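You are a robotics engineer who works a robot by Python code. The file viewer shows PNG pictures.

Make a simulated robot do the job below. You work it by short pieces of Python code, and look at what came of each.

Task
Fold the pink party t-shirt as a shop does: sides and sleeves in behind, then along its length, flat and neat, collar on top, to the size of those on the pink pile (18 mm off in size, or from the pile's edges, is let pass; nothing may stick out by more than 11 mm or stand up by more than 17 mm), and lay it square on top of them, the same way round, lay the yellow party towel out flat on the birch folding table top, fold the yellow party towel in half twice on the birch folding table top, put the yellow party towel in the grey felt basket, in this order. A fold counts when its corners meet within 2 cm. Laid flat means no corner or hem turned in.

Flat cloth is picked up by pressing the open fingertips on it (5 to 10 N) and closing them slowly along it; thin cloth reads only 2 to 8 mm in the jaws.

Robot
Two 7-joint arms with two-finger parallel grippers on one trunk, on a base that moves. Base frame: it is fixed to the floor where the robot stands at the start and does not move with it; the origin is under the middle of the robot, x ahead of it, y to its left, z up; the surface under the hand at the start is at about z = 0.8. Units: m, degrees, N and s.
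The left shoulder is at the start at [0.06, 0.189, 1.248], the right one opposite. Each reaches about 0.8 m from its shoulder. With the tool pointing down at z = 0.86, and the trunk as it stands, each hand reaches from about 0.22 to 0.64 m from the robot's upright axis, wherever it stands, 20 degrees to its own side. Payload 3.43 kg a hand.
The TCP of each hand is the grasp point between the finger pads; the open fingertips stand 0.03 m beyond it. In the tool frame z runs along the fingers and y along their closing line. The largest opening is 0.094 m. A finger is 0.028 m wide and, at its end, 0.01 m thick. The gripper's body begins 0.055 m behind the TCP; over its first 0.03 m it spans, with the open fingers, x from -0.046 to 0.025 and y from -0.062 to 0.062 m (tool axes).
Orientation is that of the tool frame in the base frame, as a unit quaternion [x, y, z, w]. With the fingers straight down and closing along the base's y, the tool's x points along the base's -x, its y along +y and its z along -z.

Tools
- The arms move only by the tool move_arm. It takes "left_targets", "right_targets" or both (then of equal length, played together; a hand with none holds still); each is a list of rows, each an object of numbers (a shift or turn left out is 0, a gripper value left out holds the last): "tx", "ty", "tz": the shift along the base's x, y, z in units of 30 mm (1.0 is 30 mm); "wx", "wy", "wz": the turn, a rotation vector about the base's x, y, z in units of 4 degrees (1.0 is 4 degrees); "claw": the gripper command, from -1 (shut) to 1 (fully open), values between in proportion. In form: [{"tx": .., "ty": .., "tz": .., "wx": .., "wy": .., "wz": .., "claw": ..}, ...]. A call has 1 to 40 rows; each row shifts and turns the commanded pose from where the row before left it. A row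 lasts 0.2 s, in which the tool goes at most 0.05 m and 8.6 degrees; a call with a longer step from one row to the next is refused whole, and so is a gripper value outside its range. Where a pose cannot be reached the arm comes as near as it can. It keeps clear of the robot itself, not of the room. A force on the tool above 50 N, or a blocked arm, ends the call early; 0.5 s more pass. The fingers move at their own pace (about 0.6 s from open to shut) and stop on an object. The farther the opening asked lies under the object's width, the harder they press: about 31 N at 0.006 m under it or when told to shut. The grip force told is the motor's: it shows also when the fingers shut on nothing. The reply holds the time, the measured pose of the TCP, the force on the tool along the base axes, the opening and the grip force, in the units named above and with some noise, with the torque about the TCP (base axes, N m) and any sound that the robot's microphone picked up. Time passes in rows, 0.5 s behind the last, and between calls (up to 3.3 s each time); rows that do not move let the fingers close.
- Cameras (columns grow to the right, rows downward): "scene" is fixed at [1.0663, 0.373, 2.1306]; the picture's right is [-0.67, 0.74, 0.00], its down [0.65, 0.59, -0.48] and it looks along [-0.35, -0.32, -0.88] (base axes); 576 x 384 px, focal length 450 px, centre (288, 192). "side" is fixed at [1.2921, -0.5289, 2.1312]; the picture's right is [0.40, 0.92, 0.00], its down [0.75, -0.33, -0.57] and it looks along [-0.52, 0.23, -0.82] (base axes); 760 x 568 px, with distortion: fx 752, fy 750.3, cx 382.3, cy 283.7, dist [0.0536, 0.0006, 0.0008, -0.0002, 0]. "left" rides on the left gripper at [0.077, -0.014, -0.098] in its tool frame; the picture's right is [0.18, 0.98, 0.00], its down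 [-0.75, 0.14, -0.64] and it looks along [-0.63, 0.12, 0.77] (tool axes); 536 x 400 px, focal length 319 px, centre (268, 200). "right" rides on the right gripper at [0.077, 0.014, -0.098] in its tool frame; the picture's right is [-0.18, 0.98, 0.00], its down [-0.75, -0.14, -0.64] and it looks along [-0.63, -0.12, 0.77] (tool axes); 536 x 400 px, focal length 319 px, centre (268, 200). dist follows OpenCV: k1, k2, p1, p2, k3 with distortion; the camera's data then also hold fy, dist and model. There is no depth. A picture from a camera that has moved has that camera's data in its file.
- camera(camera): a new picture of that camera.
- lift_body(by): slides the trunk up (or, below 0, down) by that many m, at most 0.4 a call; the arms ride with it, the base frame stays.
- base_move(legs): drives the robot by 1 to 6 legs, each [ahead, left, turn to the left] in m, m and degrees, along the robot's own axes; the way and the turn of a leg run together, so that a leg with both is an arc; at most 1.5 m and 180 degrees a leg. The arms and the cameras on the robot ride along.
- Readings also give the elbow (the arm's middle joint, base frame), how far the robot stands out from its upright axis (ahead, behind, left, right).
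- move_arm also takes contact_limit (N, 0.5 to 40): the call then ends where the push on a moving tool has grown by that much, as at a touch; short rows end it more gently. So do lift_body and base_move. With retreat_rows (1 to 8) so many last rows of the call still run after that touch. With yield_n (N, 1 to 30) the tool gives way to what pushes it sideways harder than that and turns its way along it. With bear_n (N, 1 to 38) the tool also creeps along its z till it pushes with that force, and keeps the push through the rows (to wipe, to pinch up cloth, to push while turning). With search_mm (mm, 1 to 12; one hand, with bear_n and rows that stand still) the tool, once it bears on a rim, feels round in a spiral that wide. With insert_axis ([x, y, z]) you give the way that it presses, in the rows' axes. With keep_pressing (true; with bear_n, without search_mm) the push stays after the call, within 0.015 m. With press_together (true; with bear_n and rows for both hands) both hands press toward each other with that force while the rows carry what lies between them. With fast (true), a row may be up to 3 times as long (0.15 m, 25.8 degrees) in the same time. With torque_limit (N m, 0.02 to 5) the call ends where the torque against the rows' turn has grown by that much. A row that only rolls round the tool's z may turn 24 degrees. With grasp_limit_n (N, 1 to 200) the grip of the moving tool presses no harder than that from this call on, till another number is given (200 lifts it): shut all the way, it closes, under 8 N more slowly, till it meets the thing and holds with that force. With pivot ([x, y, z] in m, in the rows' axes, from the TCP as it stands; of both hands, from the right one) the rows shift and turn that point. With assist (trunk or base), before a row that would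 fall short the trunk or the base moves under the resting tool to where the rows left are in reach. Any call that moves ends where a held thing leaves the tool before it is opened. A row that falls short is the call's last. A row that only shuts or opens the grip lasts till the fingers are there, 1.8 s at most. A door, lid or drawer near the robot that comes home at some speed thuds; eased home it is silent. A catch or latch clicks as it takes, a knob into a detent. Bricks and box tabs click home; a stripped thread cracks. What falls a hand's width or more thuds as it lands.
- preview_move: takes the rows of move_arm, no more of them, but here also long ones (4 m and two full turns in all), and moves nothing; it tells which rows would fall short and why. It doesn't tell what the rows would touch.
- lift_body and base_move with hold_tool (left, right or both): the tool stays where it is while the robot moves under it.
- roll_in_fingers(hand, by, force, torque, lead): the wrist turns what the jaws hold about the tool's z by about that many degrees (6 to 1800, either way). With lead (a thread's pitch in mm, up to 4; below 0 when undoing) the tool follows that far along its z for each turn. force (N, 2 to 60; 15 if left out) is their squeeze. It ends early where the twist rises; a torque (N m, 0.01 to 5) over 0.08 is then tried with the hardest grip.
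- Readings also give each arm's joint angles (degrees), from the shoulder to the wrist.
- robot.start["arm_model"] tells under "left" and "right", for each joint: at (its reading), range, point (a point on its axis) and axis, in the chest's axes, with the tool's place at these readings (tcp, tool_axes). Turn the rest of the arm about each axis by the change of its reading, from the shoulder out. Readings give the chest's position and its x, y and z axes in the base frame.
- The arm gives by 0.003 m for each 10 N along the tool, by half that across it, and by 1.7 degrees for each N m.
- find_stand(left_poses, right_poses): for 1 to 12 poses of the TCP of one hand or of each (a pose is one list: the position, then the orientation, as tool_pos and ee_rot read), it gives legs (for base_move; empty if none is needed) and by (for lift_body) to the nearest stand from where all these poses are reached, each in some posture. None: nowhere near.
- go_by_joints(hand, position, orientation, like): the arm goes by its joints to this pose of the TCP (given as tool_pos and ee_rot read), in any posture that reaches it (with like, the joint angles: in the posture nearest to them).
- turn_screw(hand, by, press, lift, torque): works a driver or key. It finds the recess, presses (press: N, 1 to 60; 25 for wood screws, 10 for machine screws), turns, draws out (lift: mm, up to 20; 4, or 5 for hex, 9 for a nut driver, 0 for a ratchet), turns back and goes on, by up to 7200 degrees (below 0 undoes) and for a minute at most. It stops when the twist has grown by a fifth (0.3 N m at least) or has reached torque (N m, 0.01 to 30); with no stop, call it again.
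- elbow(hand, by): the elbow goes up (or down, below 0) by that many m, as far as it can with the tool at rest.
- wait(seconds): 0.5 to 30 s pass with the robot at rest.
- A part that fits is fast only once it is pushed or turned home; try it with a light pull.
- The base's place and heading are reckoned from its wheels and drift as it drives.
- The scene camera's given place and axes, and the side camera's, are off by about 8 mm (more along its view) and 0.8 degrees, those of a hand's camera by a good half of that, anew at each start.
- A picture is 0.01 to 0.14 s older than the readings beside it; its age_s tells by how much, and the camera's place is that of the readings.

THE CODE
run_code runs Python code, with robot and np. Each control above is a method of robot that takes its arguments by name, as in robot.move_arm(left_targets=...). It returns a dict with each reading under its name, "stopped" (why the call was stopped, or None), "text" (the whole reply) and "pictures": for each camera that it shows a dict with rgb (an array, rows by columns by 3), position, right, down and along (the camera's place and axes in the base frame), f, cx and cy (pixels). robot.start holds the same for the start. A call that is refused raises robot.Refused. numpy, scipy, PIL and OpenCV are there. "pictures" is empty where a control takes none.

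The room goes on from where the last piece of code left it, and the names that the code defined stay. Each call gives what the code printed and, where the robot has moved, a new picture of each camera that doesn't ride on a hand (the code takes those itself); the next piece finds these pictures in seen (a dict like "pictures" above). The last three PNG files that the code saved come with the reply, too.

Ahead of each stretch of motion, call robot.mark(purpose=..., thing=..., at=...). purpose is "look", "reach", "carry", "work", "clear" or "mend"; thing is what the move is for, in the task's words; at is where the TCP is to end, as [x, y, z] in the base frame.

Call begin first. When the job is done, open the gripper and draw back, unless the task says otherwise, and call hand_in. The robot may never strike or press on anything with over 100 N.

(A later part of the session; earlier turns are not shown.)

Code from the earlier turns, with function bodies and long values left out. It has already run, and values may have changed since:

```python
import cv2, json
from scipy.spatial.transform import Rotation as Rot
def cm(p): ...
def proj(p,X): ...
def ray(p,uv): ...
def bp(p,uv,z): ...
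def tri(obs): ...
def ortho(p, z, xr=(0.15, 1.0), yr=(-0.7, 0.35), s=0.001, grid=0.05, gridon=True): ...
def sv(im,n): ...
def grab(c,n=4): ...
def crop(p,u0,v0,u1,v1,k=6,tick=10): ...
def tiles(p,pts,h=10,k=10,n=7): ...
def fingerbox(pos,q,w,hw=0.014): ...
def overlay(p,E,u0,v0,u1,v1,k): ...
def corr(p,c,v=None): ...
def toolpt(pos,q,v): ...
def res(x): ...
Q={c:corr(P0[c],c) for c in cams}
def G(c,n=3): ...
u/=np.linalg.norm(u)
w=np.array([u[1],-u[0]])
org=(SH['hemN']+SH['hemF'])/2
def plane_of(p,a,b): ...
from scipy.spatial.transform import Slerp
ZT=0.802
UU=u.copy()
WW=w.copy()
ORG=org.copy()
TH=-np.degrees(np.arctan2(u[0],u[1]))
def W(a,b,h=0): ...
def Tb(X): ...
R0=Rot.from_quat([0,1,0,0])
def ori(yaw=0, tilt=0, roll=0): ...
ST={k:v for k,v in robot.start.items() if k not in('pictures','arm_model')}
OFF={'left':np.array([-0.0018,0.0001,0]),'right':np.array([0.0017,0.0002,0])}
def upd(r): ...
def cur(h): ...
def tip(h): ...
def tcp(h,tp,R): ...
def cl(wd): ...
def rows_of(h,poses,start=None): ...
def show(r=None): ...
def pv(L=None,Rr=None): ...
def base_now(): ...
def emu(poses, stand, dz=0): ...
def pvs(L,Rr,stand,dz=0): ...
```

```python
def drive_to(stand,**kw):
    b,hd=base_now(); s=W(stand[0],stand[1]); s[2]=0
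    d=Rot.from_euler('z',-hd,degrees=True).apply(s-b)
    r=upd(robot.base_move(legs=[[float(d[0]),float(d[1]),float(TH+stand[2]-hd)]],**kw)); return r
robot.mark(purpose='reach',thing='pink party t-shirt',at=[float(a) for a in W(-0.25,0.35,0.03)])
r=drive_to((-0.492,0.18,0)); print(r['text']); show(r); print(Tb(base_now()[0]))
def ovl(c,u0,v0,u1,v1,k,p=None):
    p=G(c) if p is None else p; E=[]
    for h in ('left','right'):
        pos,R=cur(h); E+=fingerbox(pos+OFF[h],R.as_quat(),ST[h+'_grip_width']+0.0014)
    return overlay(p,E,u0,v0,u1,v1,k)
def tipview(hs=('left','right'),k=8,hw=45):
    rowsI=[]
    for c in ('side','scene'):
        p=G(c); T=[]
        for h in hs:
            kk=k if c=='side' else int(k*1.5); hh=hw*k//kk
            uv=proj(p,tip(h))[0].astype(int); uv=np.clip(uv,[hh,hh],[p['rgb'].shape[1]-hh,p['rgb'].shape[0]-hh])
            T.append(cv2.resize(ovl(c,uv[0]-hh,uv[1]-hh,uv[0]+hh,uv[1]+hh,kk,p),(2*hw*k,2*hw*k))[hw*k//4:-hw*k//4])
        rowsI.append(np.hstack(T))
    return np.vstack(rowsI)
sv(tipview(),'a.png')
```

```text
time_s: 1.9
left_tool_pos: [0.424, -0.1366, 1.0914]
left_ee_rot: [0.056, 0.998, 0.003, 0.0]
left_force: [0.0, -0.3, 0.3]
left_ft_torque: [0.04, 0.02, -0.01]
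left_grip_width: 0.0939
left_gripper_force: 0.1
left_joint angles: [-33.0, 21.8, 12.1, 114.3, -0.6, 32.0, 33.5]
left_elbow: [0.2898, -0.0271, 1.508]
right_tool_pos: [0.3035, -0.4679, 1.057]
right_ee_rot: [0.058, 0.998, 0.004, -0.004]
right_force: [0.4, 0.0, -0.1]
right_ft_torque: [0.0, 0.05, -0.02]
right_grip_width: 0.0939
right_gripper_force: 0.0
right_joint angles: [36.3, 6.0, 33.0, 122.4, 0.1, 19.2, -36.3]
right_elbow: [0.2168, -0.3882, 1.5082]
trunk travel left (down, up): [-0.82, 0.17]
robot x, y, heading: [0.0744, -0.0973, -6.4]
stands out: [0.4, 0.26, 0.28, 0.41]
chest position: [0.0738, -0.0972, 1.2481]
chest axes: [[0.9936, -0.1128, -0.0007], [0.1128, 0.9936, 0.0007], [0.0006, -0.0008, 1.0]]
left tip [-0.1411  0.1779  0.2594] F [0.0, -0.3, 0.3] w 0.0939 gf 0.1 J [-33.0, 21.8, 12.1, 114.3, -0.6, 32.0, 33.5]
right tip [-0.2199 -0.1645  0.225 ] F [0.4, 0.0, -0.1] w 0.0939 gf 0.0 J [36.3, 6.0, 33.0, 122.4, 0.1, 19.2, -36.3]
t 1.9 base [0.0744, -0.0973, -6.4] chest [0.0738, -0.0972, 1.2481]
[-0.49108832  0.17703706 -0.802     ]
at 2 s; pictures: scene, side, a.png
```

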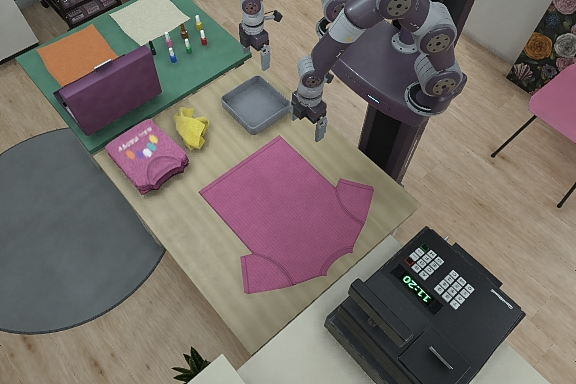

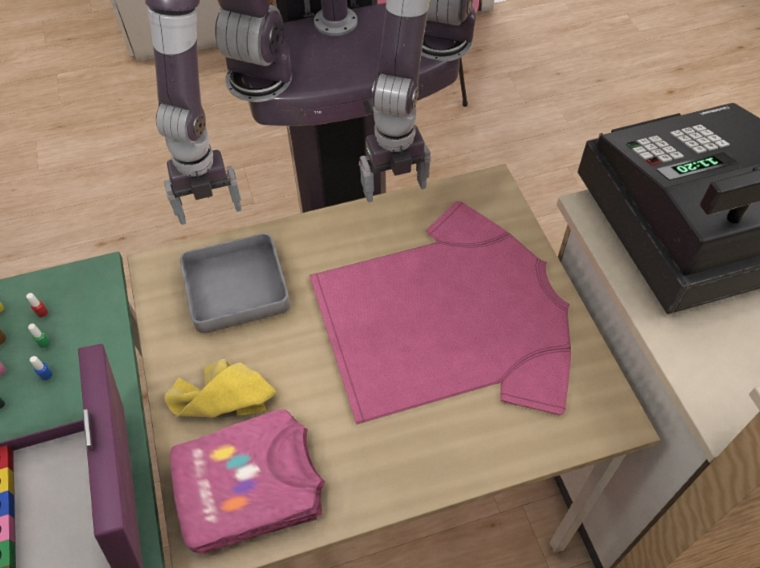

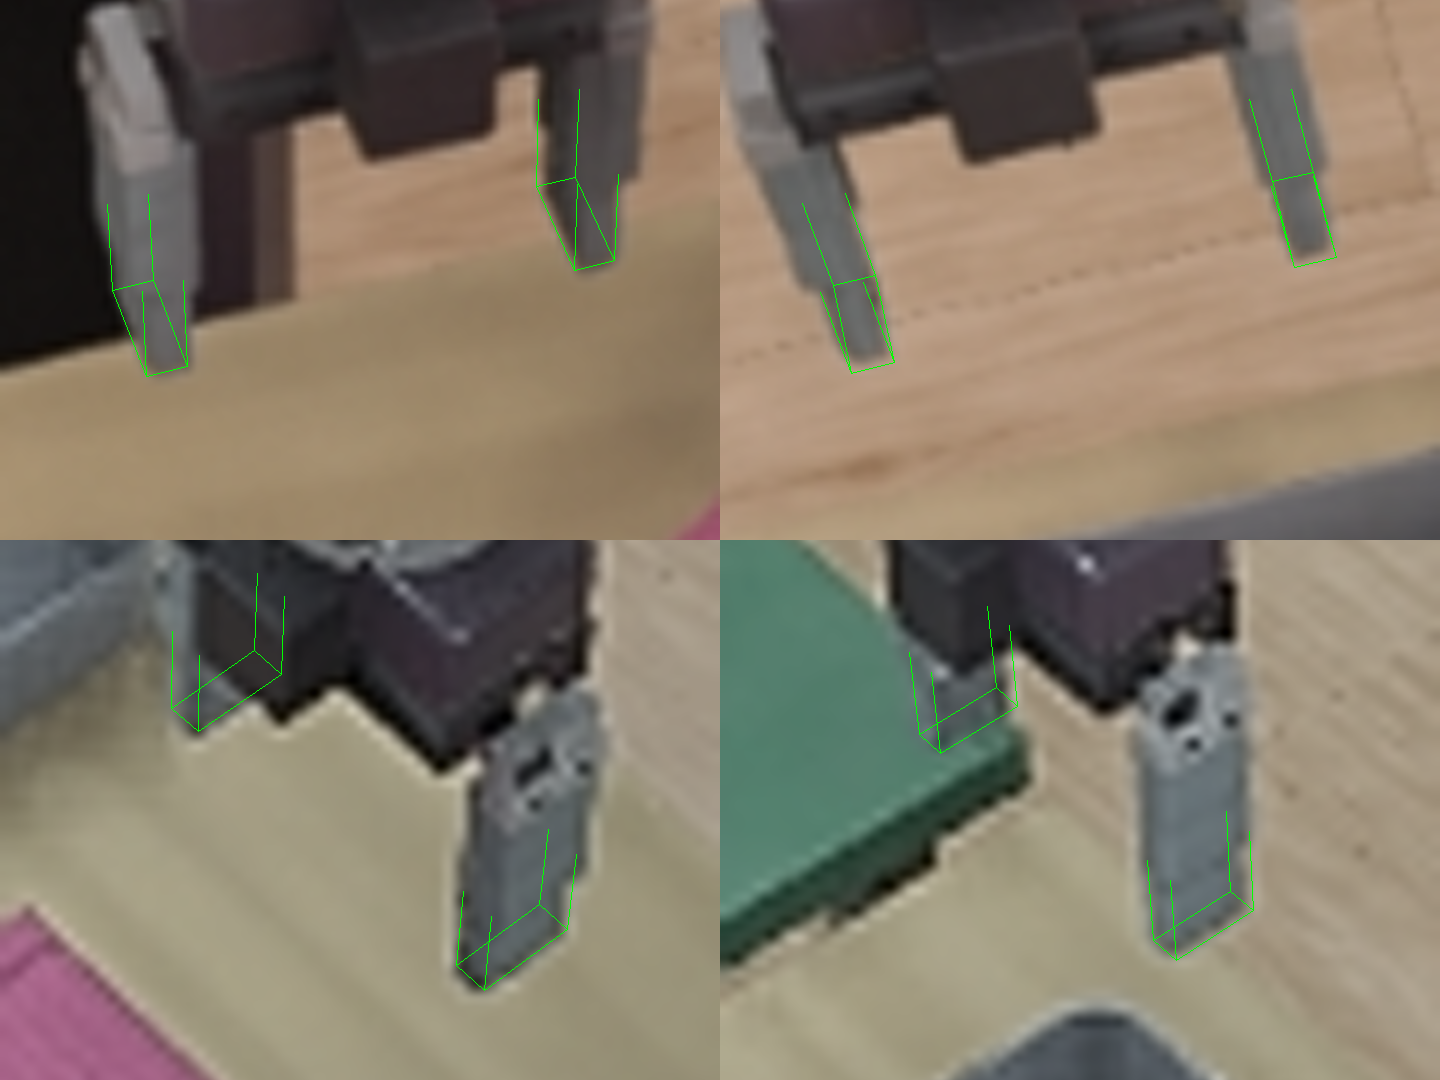

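```python
from scipy.interpolate import CubicSpline,PchipInterpolator
def ease(n):
    t=np.arange(1,n+1)/n; return 0.65*(1-np.cos(np.pi*t))/2+0.35*t
def path(h,wps,n,w0=None,start=None,ts=None):
    # wps: list of (tip, Rot, width or None); smooth curve from the present pose through them, n rows
    p0,Rc=(tip(h),cur(h)[1]) if start is None else start[:2]
    Pp=np.array([p0]+[a[0] for a in wps]); Rs=Rot.concatenate([Rc]+[a[1] for a in wps])
    if ts is None:
        d=np.linalg.norm(np.diff(Pp,axis=0),axis=1)+0.1*(Rs[1:]*Rs[:-1].inv()).magnitude()+1e-5
        s=np.r_[0,np.cumsum(d)]/d.sum()
    else: s=np.r_[0,ts]
    f=PchipInterpolator(s,Pp); sl=Slerp(s,Rs); e=np.clip(ease(n),0,1)
    ws=[a[2] for a in wps]
    if all(a is None for a in ws): wd=[None]*n
    else:
        l=ST[h+'_grip_width'] if w0 is None else w0; Wd=[l]
        for a in ws: l=l if a is None else a; Wd.append(l)
        wd=np.interp(e,s,Wd)
    return [(f(t),sl(t),wd[i]) for i,t in enumerate(e)]
def mv(L=None,Rr=None,check=True,**kw):
    a={}
    if L: a['left_targets']=rows_of('left',L)
    if Rr: a['right_targets']=rows_of('right',Rr)
    if check:
        t=robot.preview_move(**a)['text']
        if 'every row is in reach' not in t:
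            print('NOT MOVED:',t); raise RuntimeError('preview')
    r=upd(robot.move_arm(**a,**kw)); show(r); return r
def mark(p,thing,at): robot.mark(purpose=p,thing=thing,at=[float(a) for a in np.asarray(at)+[0,0,0.03]])
SHIRT='pink party t-shirt'; TOWEL='yellow party towel'
gL=(-0.252,0.3436); gR=(-0.177,0.036)
mark('reach',SHIRT,W(*gL))
L=path('left',[(W(-0.225,0.32,0.11),ori(24),0.05),(W(*gL,0.022),ori(30),0.04)],13)
Rr=path('right',[(W(-0.185,0.0,0.12),ori(0),0.05),(W(*gR,0.022),ori(0),0.04)],13)
r=mv(L,Rr)
def HC(h,n=2):
    p=corr(grab(h,n),h); p['position']=p['position']+OFF[h]; return p
def hands(hs=('left','right'),k=1.5):
    return np.hstack([cv2.resize(grab(h,2)['rgb'][:300],None,fx=k,fy=k,interpolation=cv2.INTER_CUBIC) for h in hs])
sv(hands(),'a.png'); sv(tipview(),'b.png')
```

```text
left tip [-0.2508  0.3445  0.0215] F [0.7, 0.1, -0.2] w 0.0416 gf 0.0 J [-7.3, 11.2, 92.8, 81.9, 1.7, -5.9, 35.4]
right tip [-0.1764  0.0363  0.0219] F [0.0, -0.1, -0.1] w 0.0416 gf 0.0 J [-10.5, 36.1, 57.4, 92.3, 1.9, -5.7, 8.7]
t 5.6 base [0.0743, -0.0971, -6.4] chest [0.0755, -0.0963, 1.2481]
at 6 s; pictures: scene, side, a.png, b.png
```

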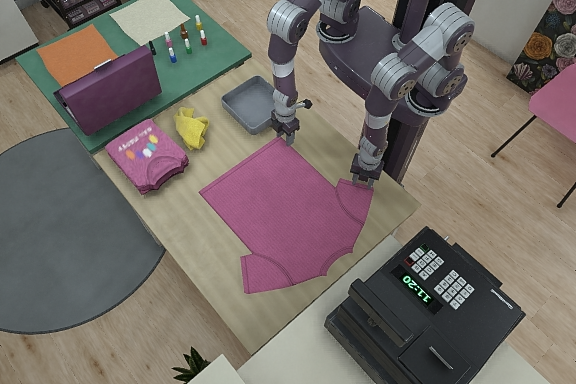

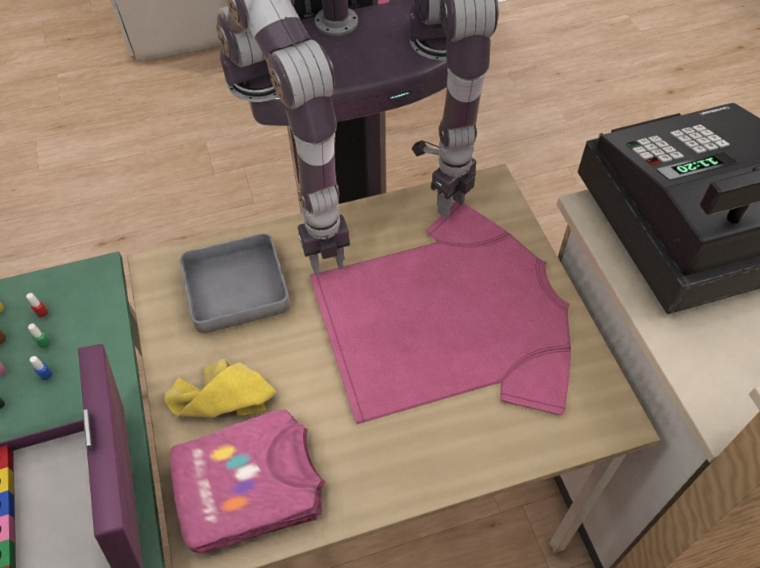

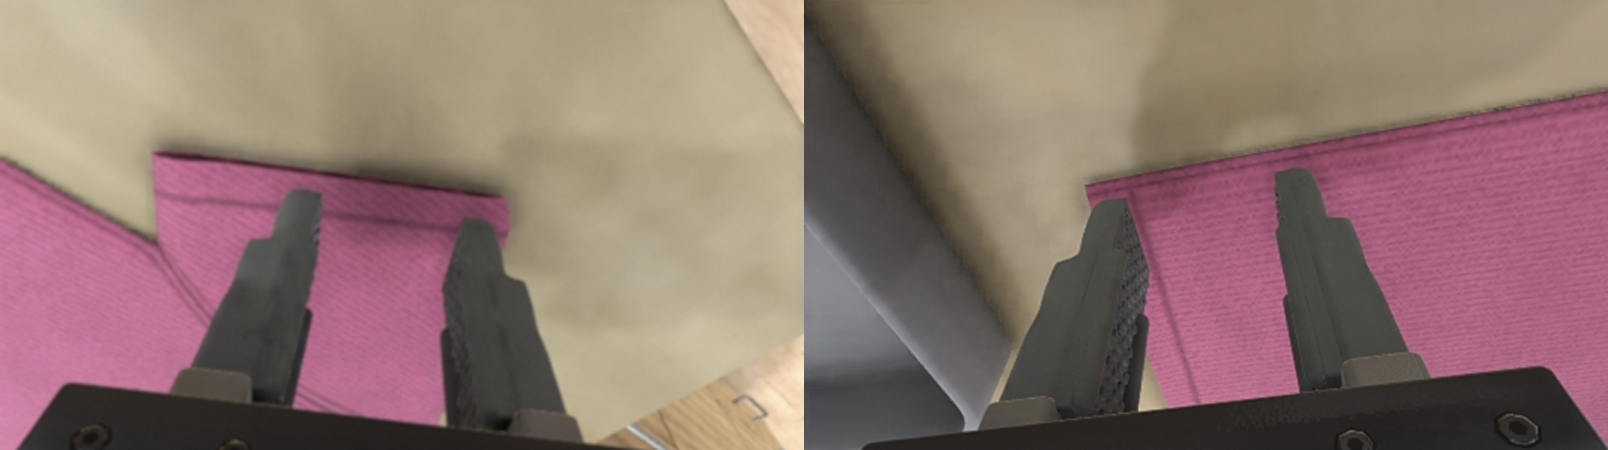

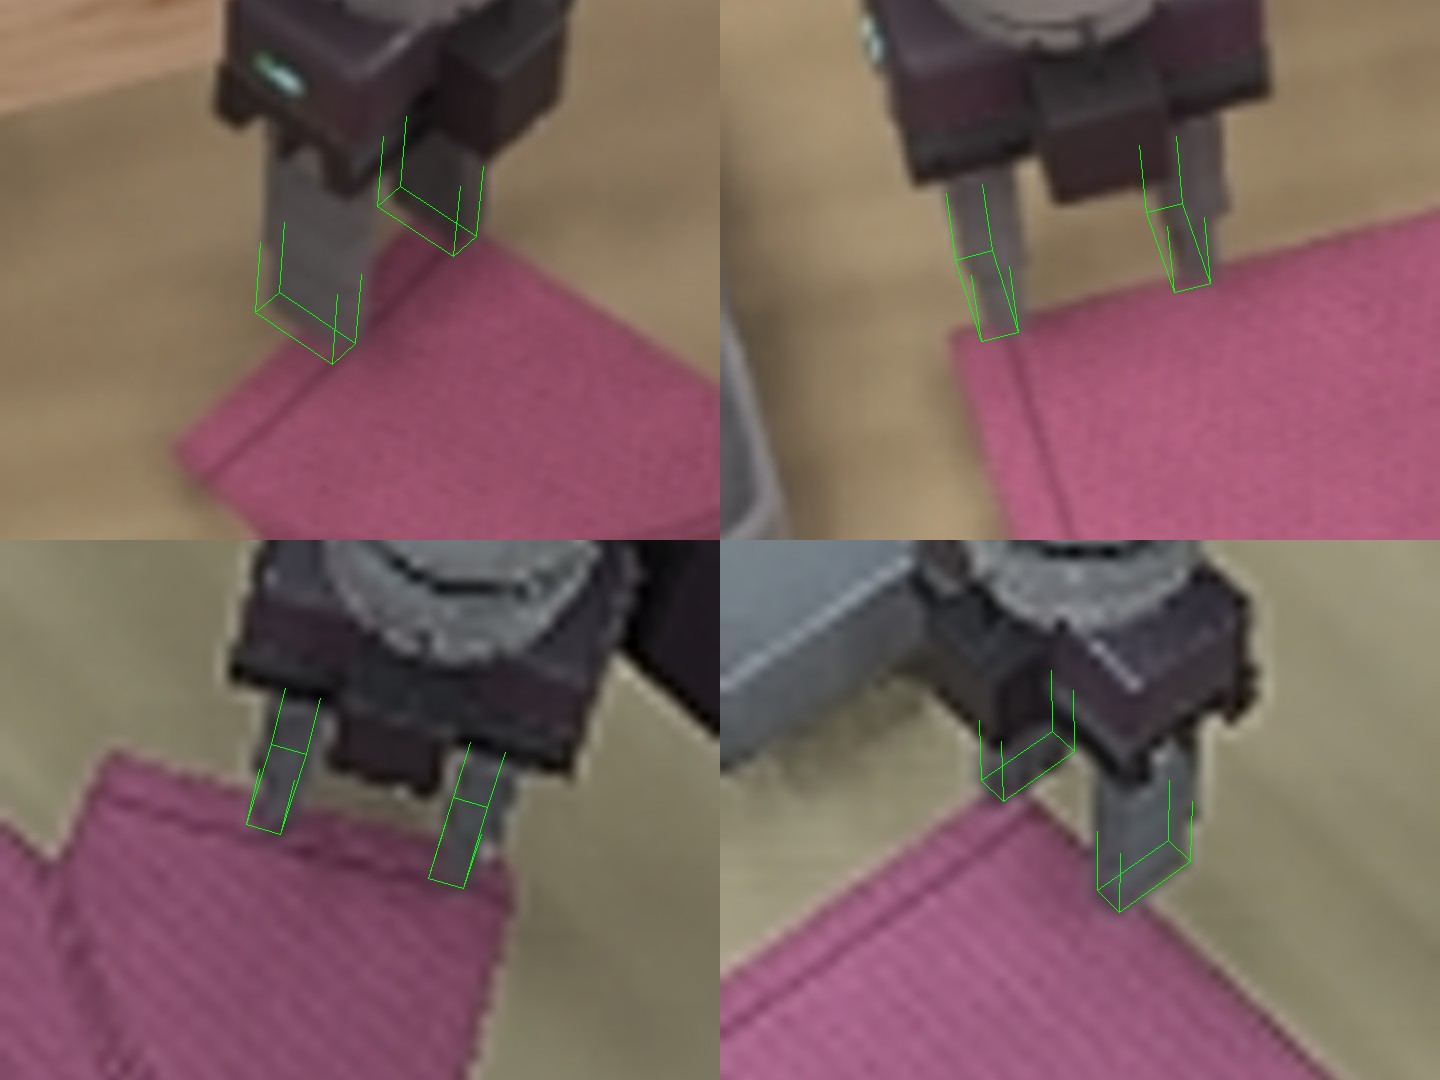

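```python
r=mv(path('left',[(W(*gL,0.007),ori(30),None)],3),path('right',[(W(*gR,0.007),ori(0),None)],3))
def still(n,wd=None): return [dict(tx=0.0,**({} if wd is None else {'claw':cl(wd)})) for i in range(n)]
r=upd(robot.move_arm(left_targets=still(3),right_targets=still(3),bear_n=7)); show(r); print(r['text'][:200])
sv(hands(),'a.png')
```

```text
left tip [-0.2535  0.3432  0.0076] F [0.6, 0.2, 0.1] w 0.0416 gf 0.1 J [-7.5, 18.3, 87.9, 83.5, -0.5, -9.8, 38.0]
right tip [-0.1778  0.0358  0.0072] F [0.2, 0.3, -0.1] w 0.0416 gf 0.1 J [-10.2, 38.6, 57.5, 90.8, -0.8, -7.2, 11.1]
t 7.1 base [0.0743, -0.0971, -6.4] chest [0.0748, -0.0961, 1.2441]
left tip [-0.2538  0.3435  0.0025] F [0.1, 0.0, 0.5] w 0.0386 gf 0.2 J [-7.4, 19.7, 88.1, 82.2, -0.6, -10.1, 38.0]
right tip [-0.1781  0.0356  0.0019] F [0.2, -0.1, -0.2] w 0.0416 gf 0.1 J [-10.2, 39.7, 57.6, 89.9, -0.8, -7.5, 11.0]
t 8.6 base [0.0743, -0.0971, -6.4] chest [0.0749, -0.0961, 1.2441]
time_s: 8.6
left_tool_pos: [0.3309, 0.0411, 0.8345]
left_ee_rot: [-0.204, 0.979, -0.001, -0.001]
left_force: [0.1, 0.0, 0.5]
left_mean force: [0.49, -0.03, 0.03]
left_ft_torque: [0.0, 0.05, 0.0]
left_
at 9 s; pictures: scene, side, a.png
```

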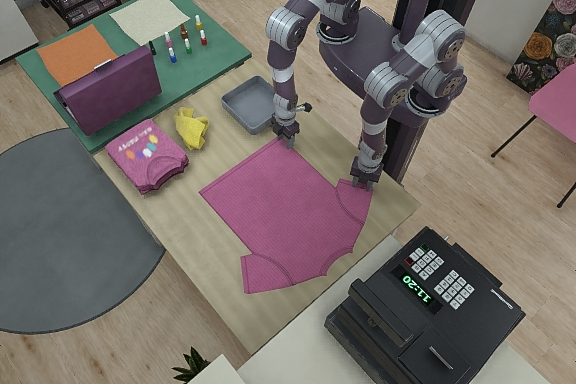

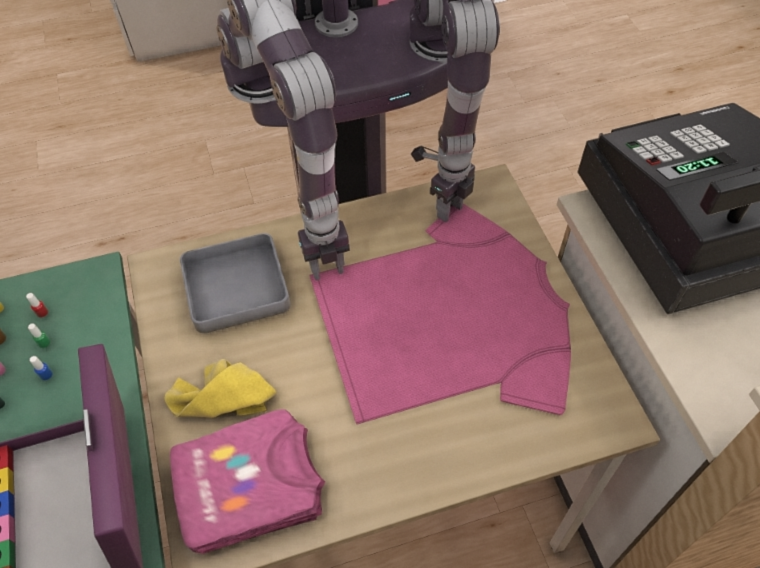

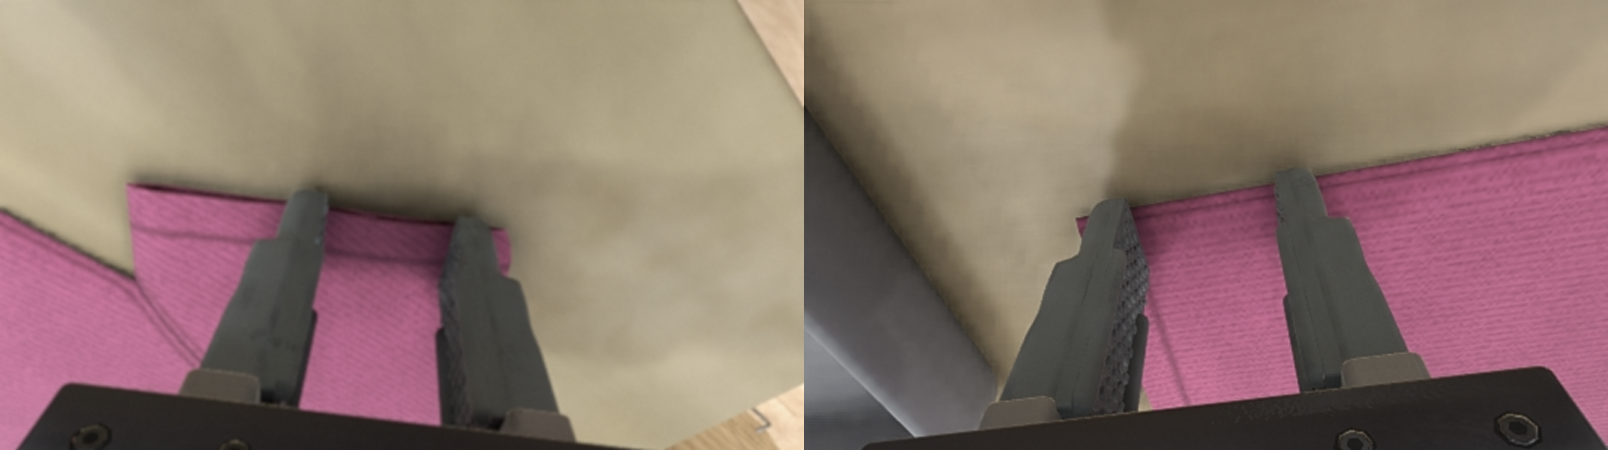

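```python
def closing(w0,step=0.005):
    ws=list(np.arange(w0-step,0.004,-step))+[0.0]
    return [dict(tx=0.0,claw=cl(a)) for a in ws]
rows=still(6)+closing(0.04)+still(2)
r=upd(robot.move_arm(left_targets=rows,right_targets=rows,bear_n=7)); show(r)
sv(hands(),'a.png'); sv(tipview(),'b.png')
```

```text
left tip [-0.254   0.3433  0.0015] F [1.7, 0.1, 4.4] w 0.0042 gf 6.1 J [-7.3, 20.1, 88.0, 82.0, -1.2, -10.3, 38.8]
right tip [-0.1776  0.0359 -0.0019] F [0.0, -1.1, 7.6] w 0.0035 gf 30.9 J [-10.1, 40.4, 57.9, 89.1, -1.8, -7.8, 11.7]
t 17.1 base [0.0743, -0.0971, -6.4] chest [0.074, -0.0961, 1.2445]
at 17 s; pictures: scene, side, a.png, b.png
```

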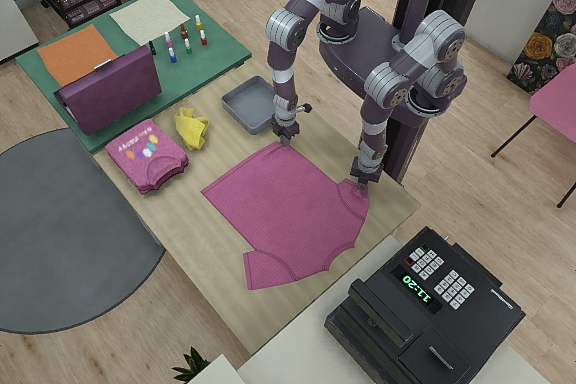

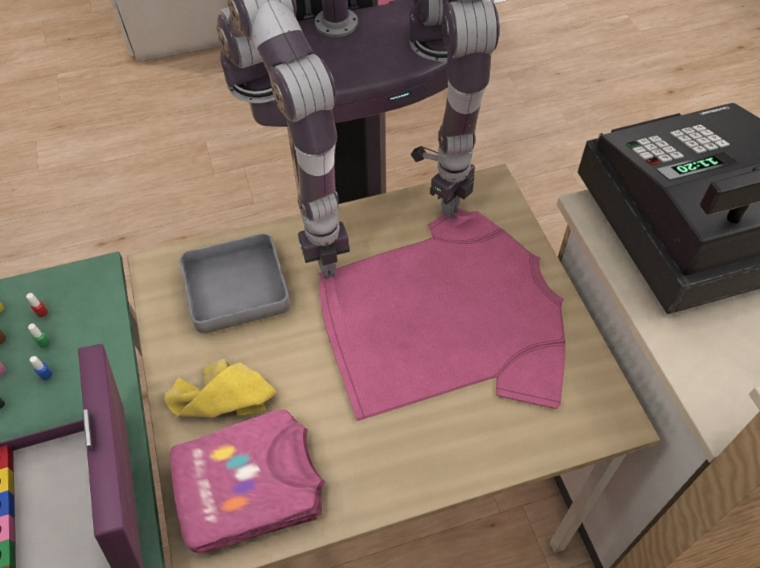

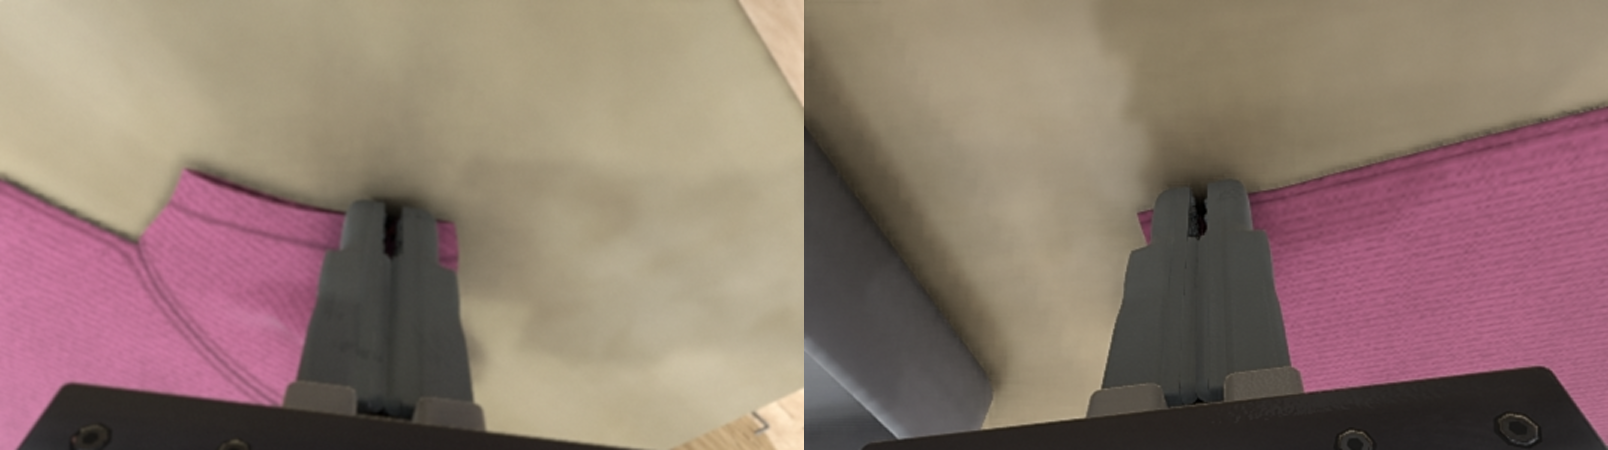

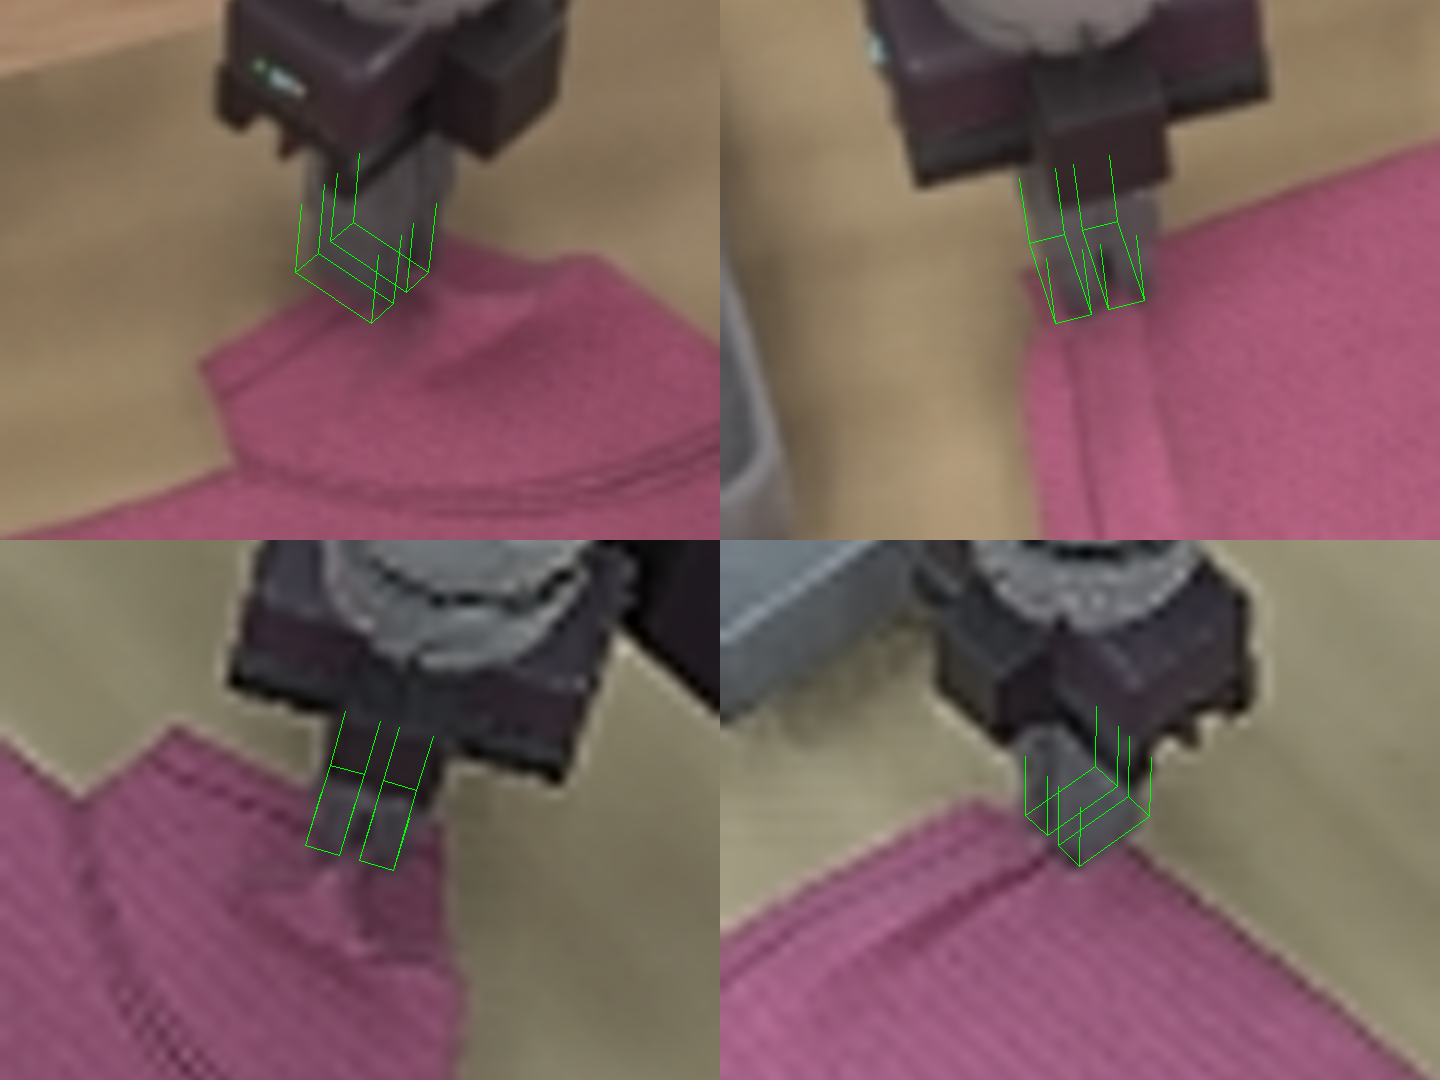

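```python
def orthoT(p,h=0.002,wr=(-0.36,0.38),ur=(-0.40,0.56),s=0.0007,grid=0.05,lines=()):
    a=np.arange(wr[0],wr[1],s); b=np.arange(ur[0],ur[1],s)
    B,A=np.meshgrid(b,a)
    X=np.c_[ORG+A.reshape(-1,1)*WW+B.reshape(-1,1)*UU,np.full(A.size,ZT+h)]
    uv=proj(p,X).astype(np.float32)-0.5
    im=cv2.remap(p['rgb'],uv[:,0].reshape(A.shape),uv[:,1].reshape(A.shape),cv2.INTER_CUBIC)
    if grid:
        ov=im.copy(); gx=np.arange(np.ceil(wr[0]/grid-1e-6)*grid,wr[1],grid); gy=np.arange(np.ceil(ur[0]/grid-1e-6)*grid,ur[1],grid)
        for x in gx: r=int(round((x-wr[0])/s)); cv2.line(ov,(0,r),(im.shape[1],r),(0,255,255),1)
        for y in gy: c=int(round((y-ur[0])/s)); cv2.line(ov,(c,0),(c,im.shape[0]),(0,255,255),1)
        im=cv2.addWeighted(ov,0.22,im,0.78,0)
        for x in gx: cv2.putText(im,f'{x:.2f}',(2,int(round((x-wr[0])/s))-2),0,0.4,(255,255,255),1)
        for y in gy: cv2.putText(im,f'{y:.2f}',(int(round((y-ur[0])/s))+1,12),0,0.4,(255,255,255),1)
    for ln in lines:
        pts=np.array([[(q[1]-ur[0])/s,(q[0]-wr[0])/s] for q in ln]).round().astype(np.int32)
        cv2.polylines(im,[pts],False,(0,255,0),1)
    return im
sv(orthoT(G('side'),wr=(-0.32,0.32),ur=(-0.05,0.55),s=0.0005),'a.png')
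```

```text
at 17 s; pictures: a.png
```

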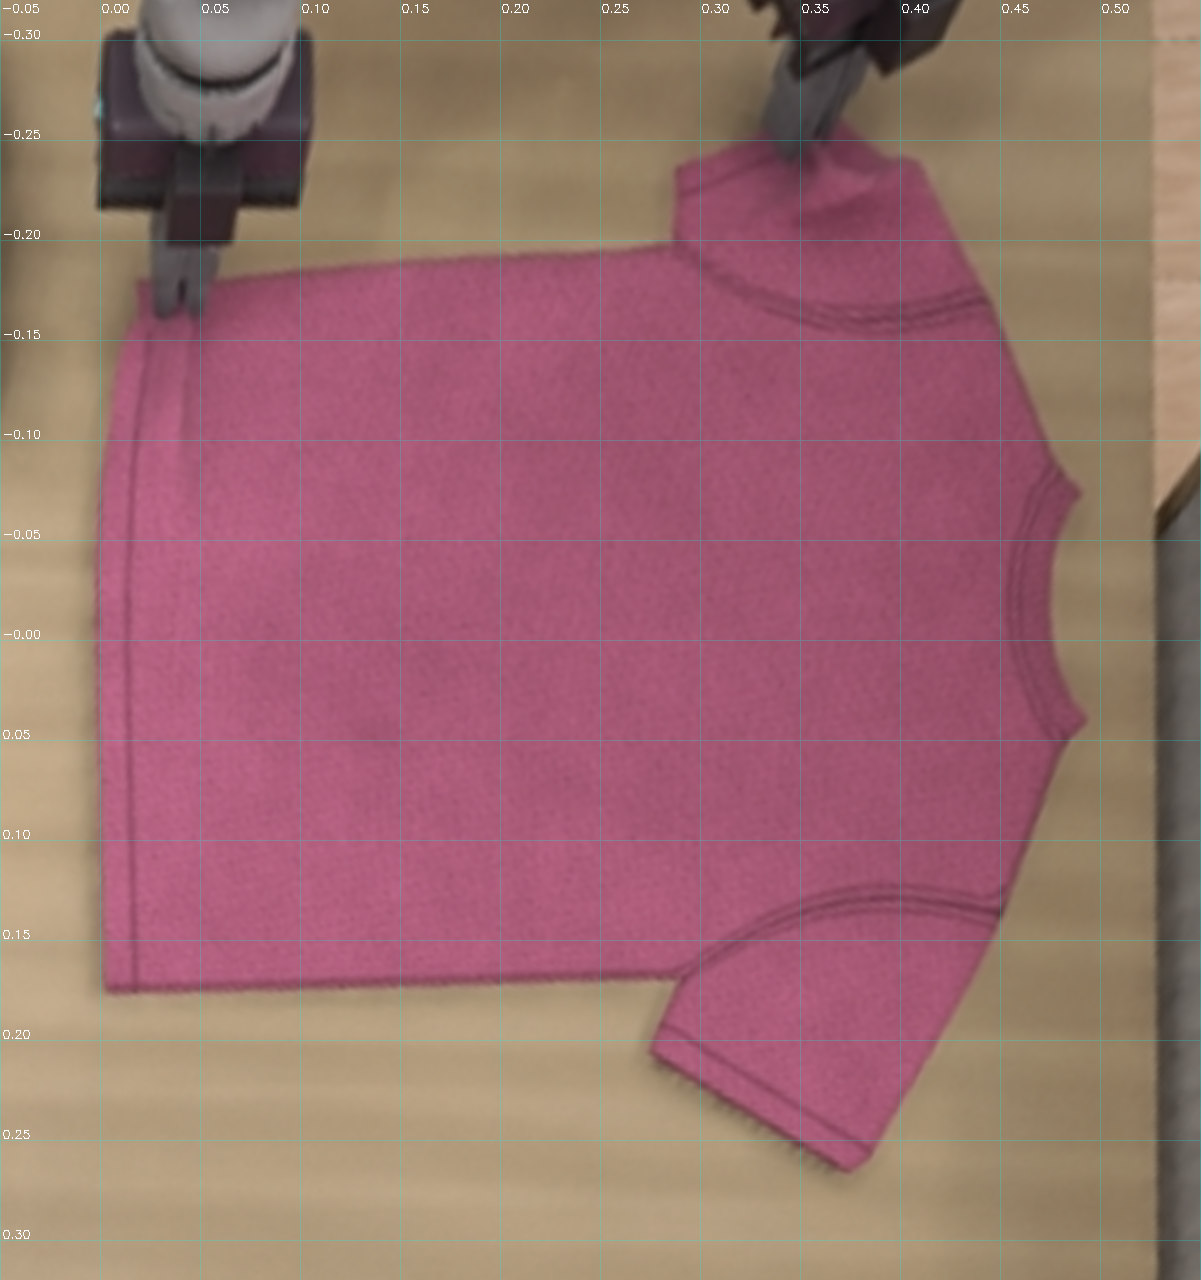

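```python
def arc(h,end,H,Rend,n,mix=0.55,wd=None,rs=(0.1,0.95)):
    p0=Tb(tip(h)); Rc=cur(h)[1]; sl=Slerp([0,1],Rot.concatenate([Rc,Rend])); out=[]
    end=np.array(end,float)
    for s in ease(n):
        f=mix*(1-np.cos(np.pi*s))/2+(1-mix)*s
        p=p0+(end-p0)*f; p[2]+=(H-(p0[2]+end[2])/2)*np.sin(np.pi*s)
        k=np.clip((s-rs[0])/(rs[1]-rs[0]),0,1)
        out.append((W(*p),sl(k),wd))
    return out
mark('work',SHIRT,W(0.0,0.348,0.025))
L=arc('left',(0.0,0.348,0.028),0.108,ori(-28,-8),22,wd=0.0)
Rr=arc('right',(-0.066,0.036,0.026),0.052,ori(0,-30),22,wd=0.0)
r=mv(L,Rr)
sv(hands(),'a.png'); sv(orthoT(G('side'),wr=(-0.32,0.32),ur=(-0.05,0.55),s=0.0006),'b.png'); sv(crop(G('scene'),180,110,400,310,6,0),'c.png')
```

```text
NOT MOVED: right hand would fall short: row 20 (row 20: joint 6 at its end (1 is at the shoulder); short by 0.004 m and 1.0 degrees; no clear posture reaches the last pose from here; it does with the base 0.1 m ahead and 0.0 to the left; it does with the tool turned by [13.0, -1.0, -8.0] degrees about the base axes; with assist the robot looks for a place from which the rows are in reach)
Traceback (most recent call last):
  File "code16", line 14, in <module>
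    r=mv(L,Rr)
  File "code12", line 28, in mv
    print('NOT MOVED:',t); raise RuntimeError('preview')
                           ^^^^^^^^^^^^^^^^^^^^^^^^^^^^^
RuntimeError: preview
at 17 s; pictures: scene, side
```

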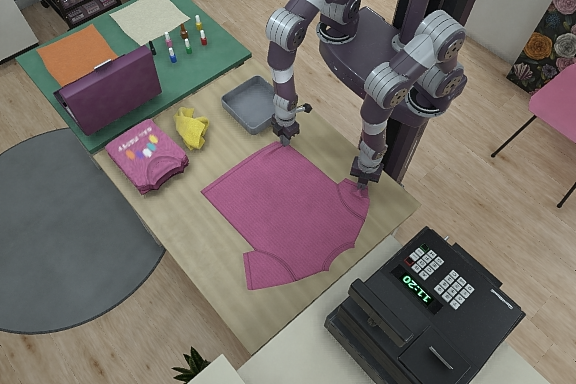

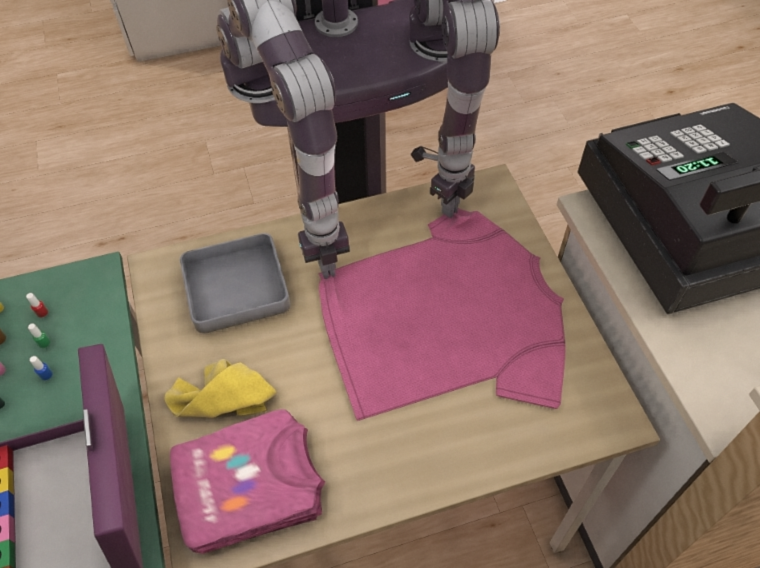

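```python
L=arc('left',(0.0,0.348,0.028),0.108,ori(-28,-8),22,wd=0.0)
Rr=arc('right',(-0.066,0.036,0.026),0.052,ori(0,-26),22,wd=0.0)
r=mv(L,Rr)
sv(hands(),'a.png'); sv(orthoT(G('side'),wr=(-0.32,0.32),ur=(-0.05,0.55),s=0.0006),'b.png'); sv(crop(G('scene'),180,110,400,310,6,0),'c.png')
```

```text
left tip [0.0009 0.3482 0.0261] F [0.1, 0.3, 0.3] w 0.0041 gf 5.4 J [-4.3, 82.3, -13.3, 86.3, -6.1, 32.0, -18.3]
right tip [-0.0662  0.0361  0.0234] F [0.0, 0.6, -0.3] w 0.0034 gf 30.7 J [-5.7, 71.3, 20.5, 59.7, 2.9, 54.4, 3.6]
t 22.7 base [0.0743, -0.0971, -6.4] chest [0.0762, -0.0965, 1.2478]
at 24 s; pictures: scene, side, a.png, b.png, c.png
```

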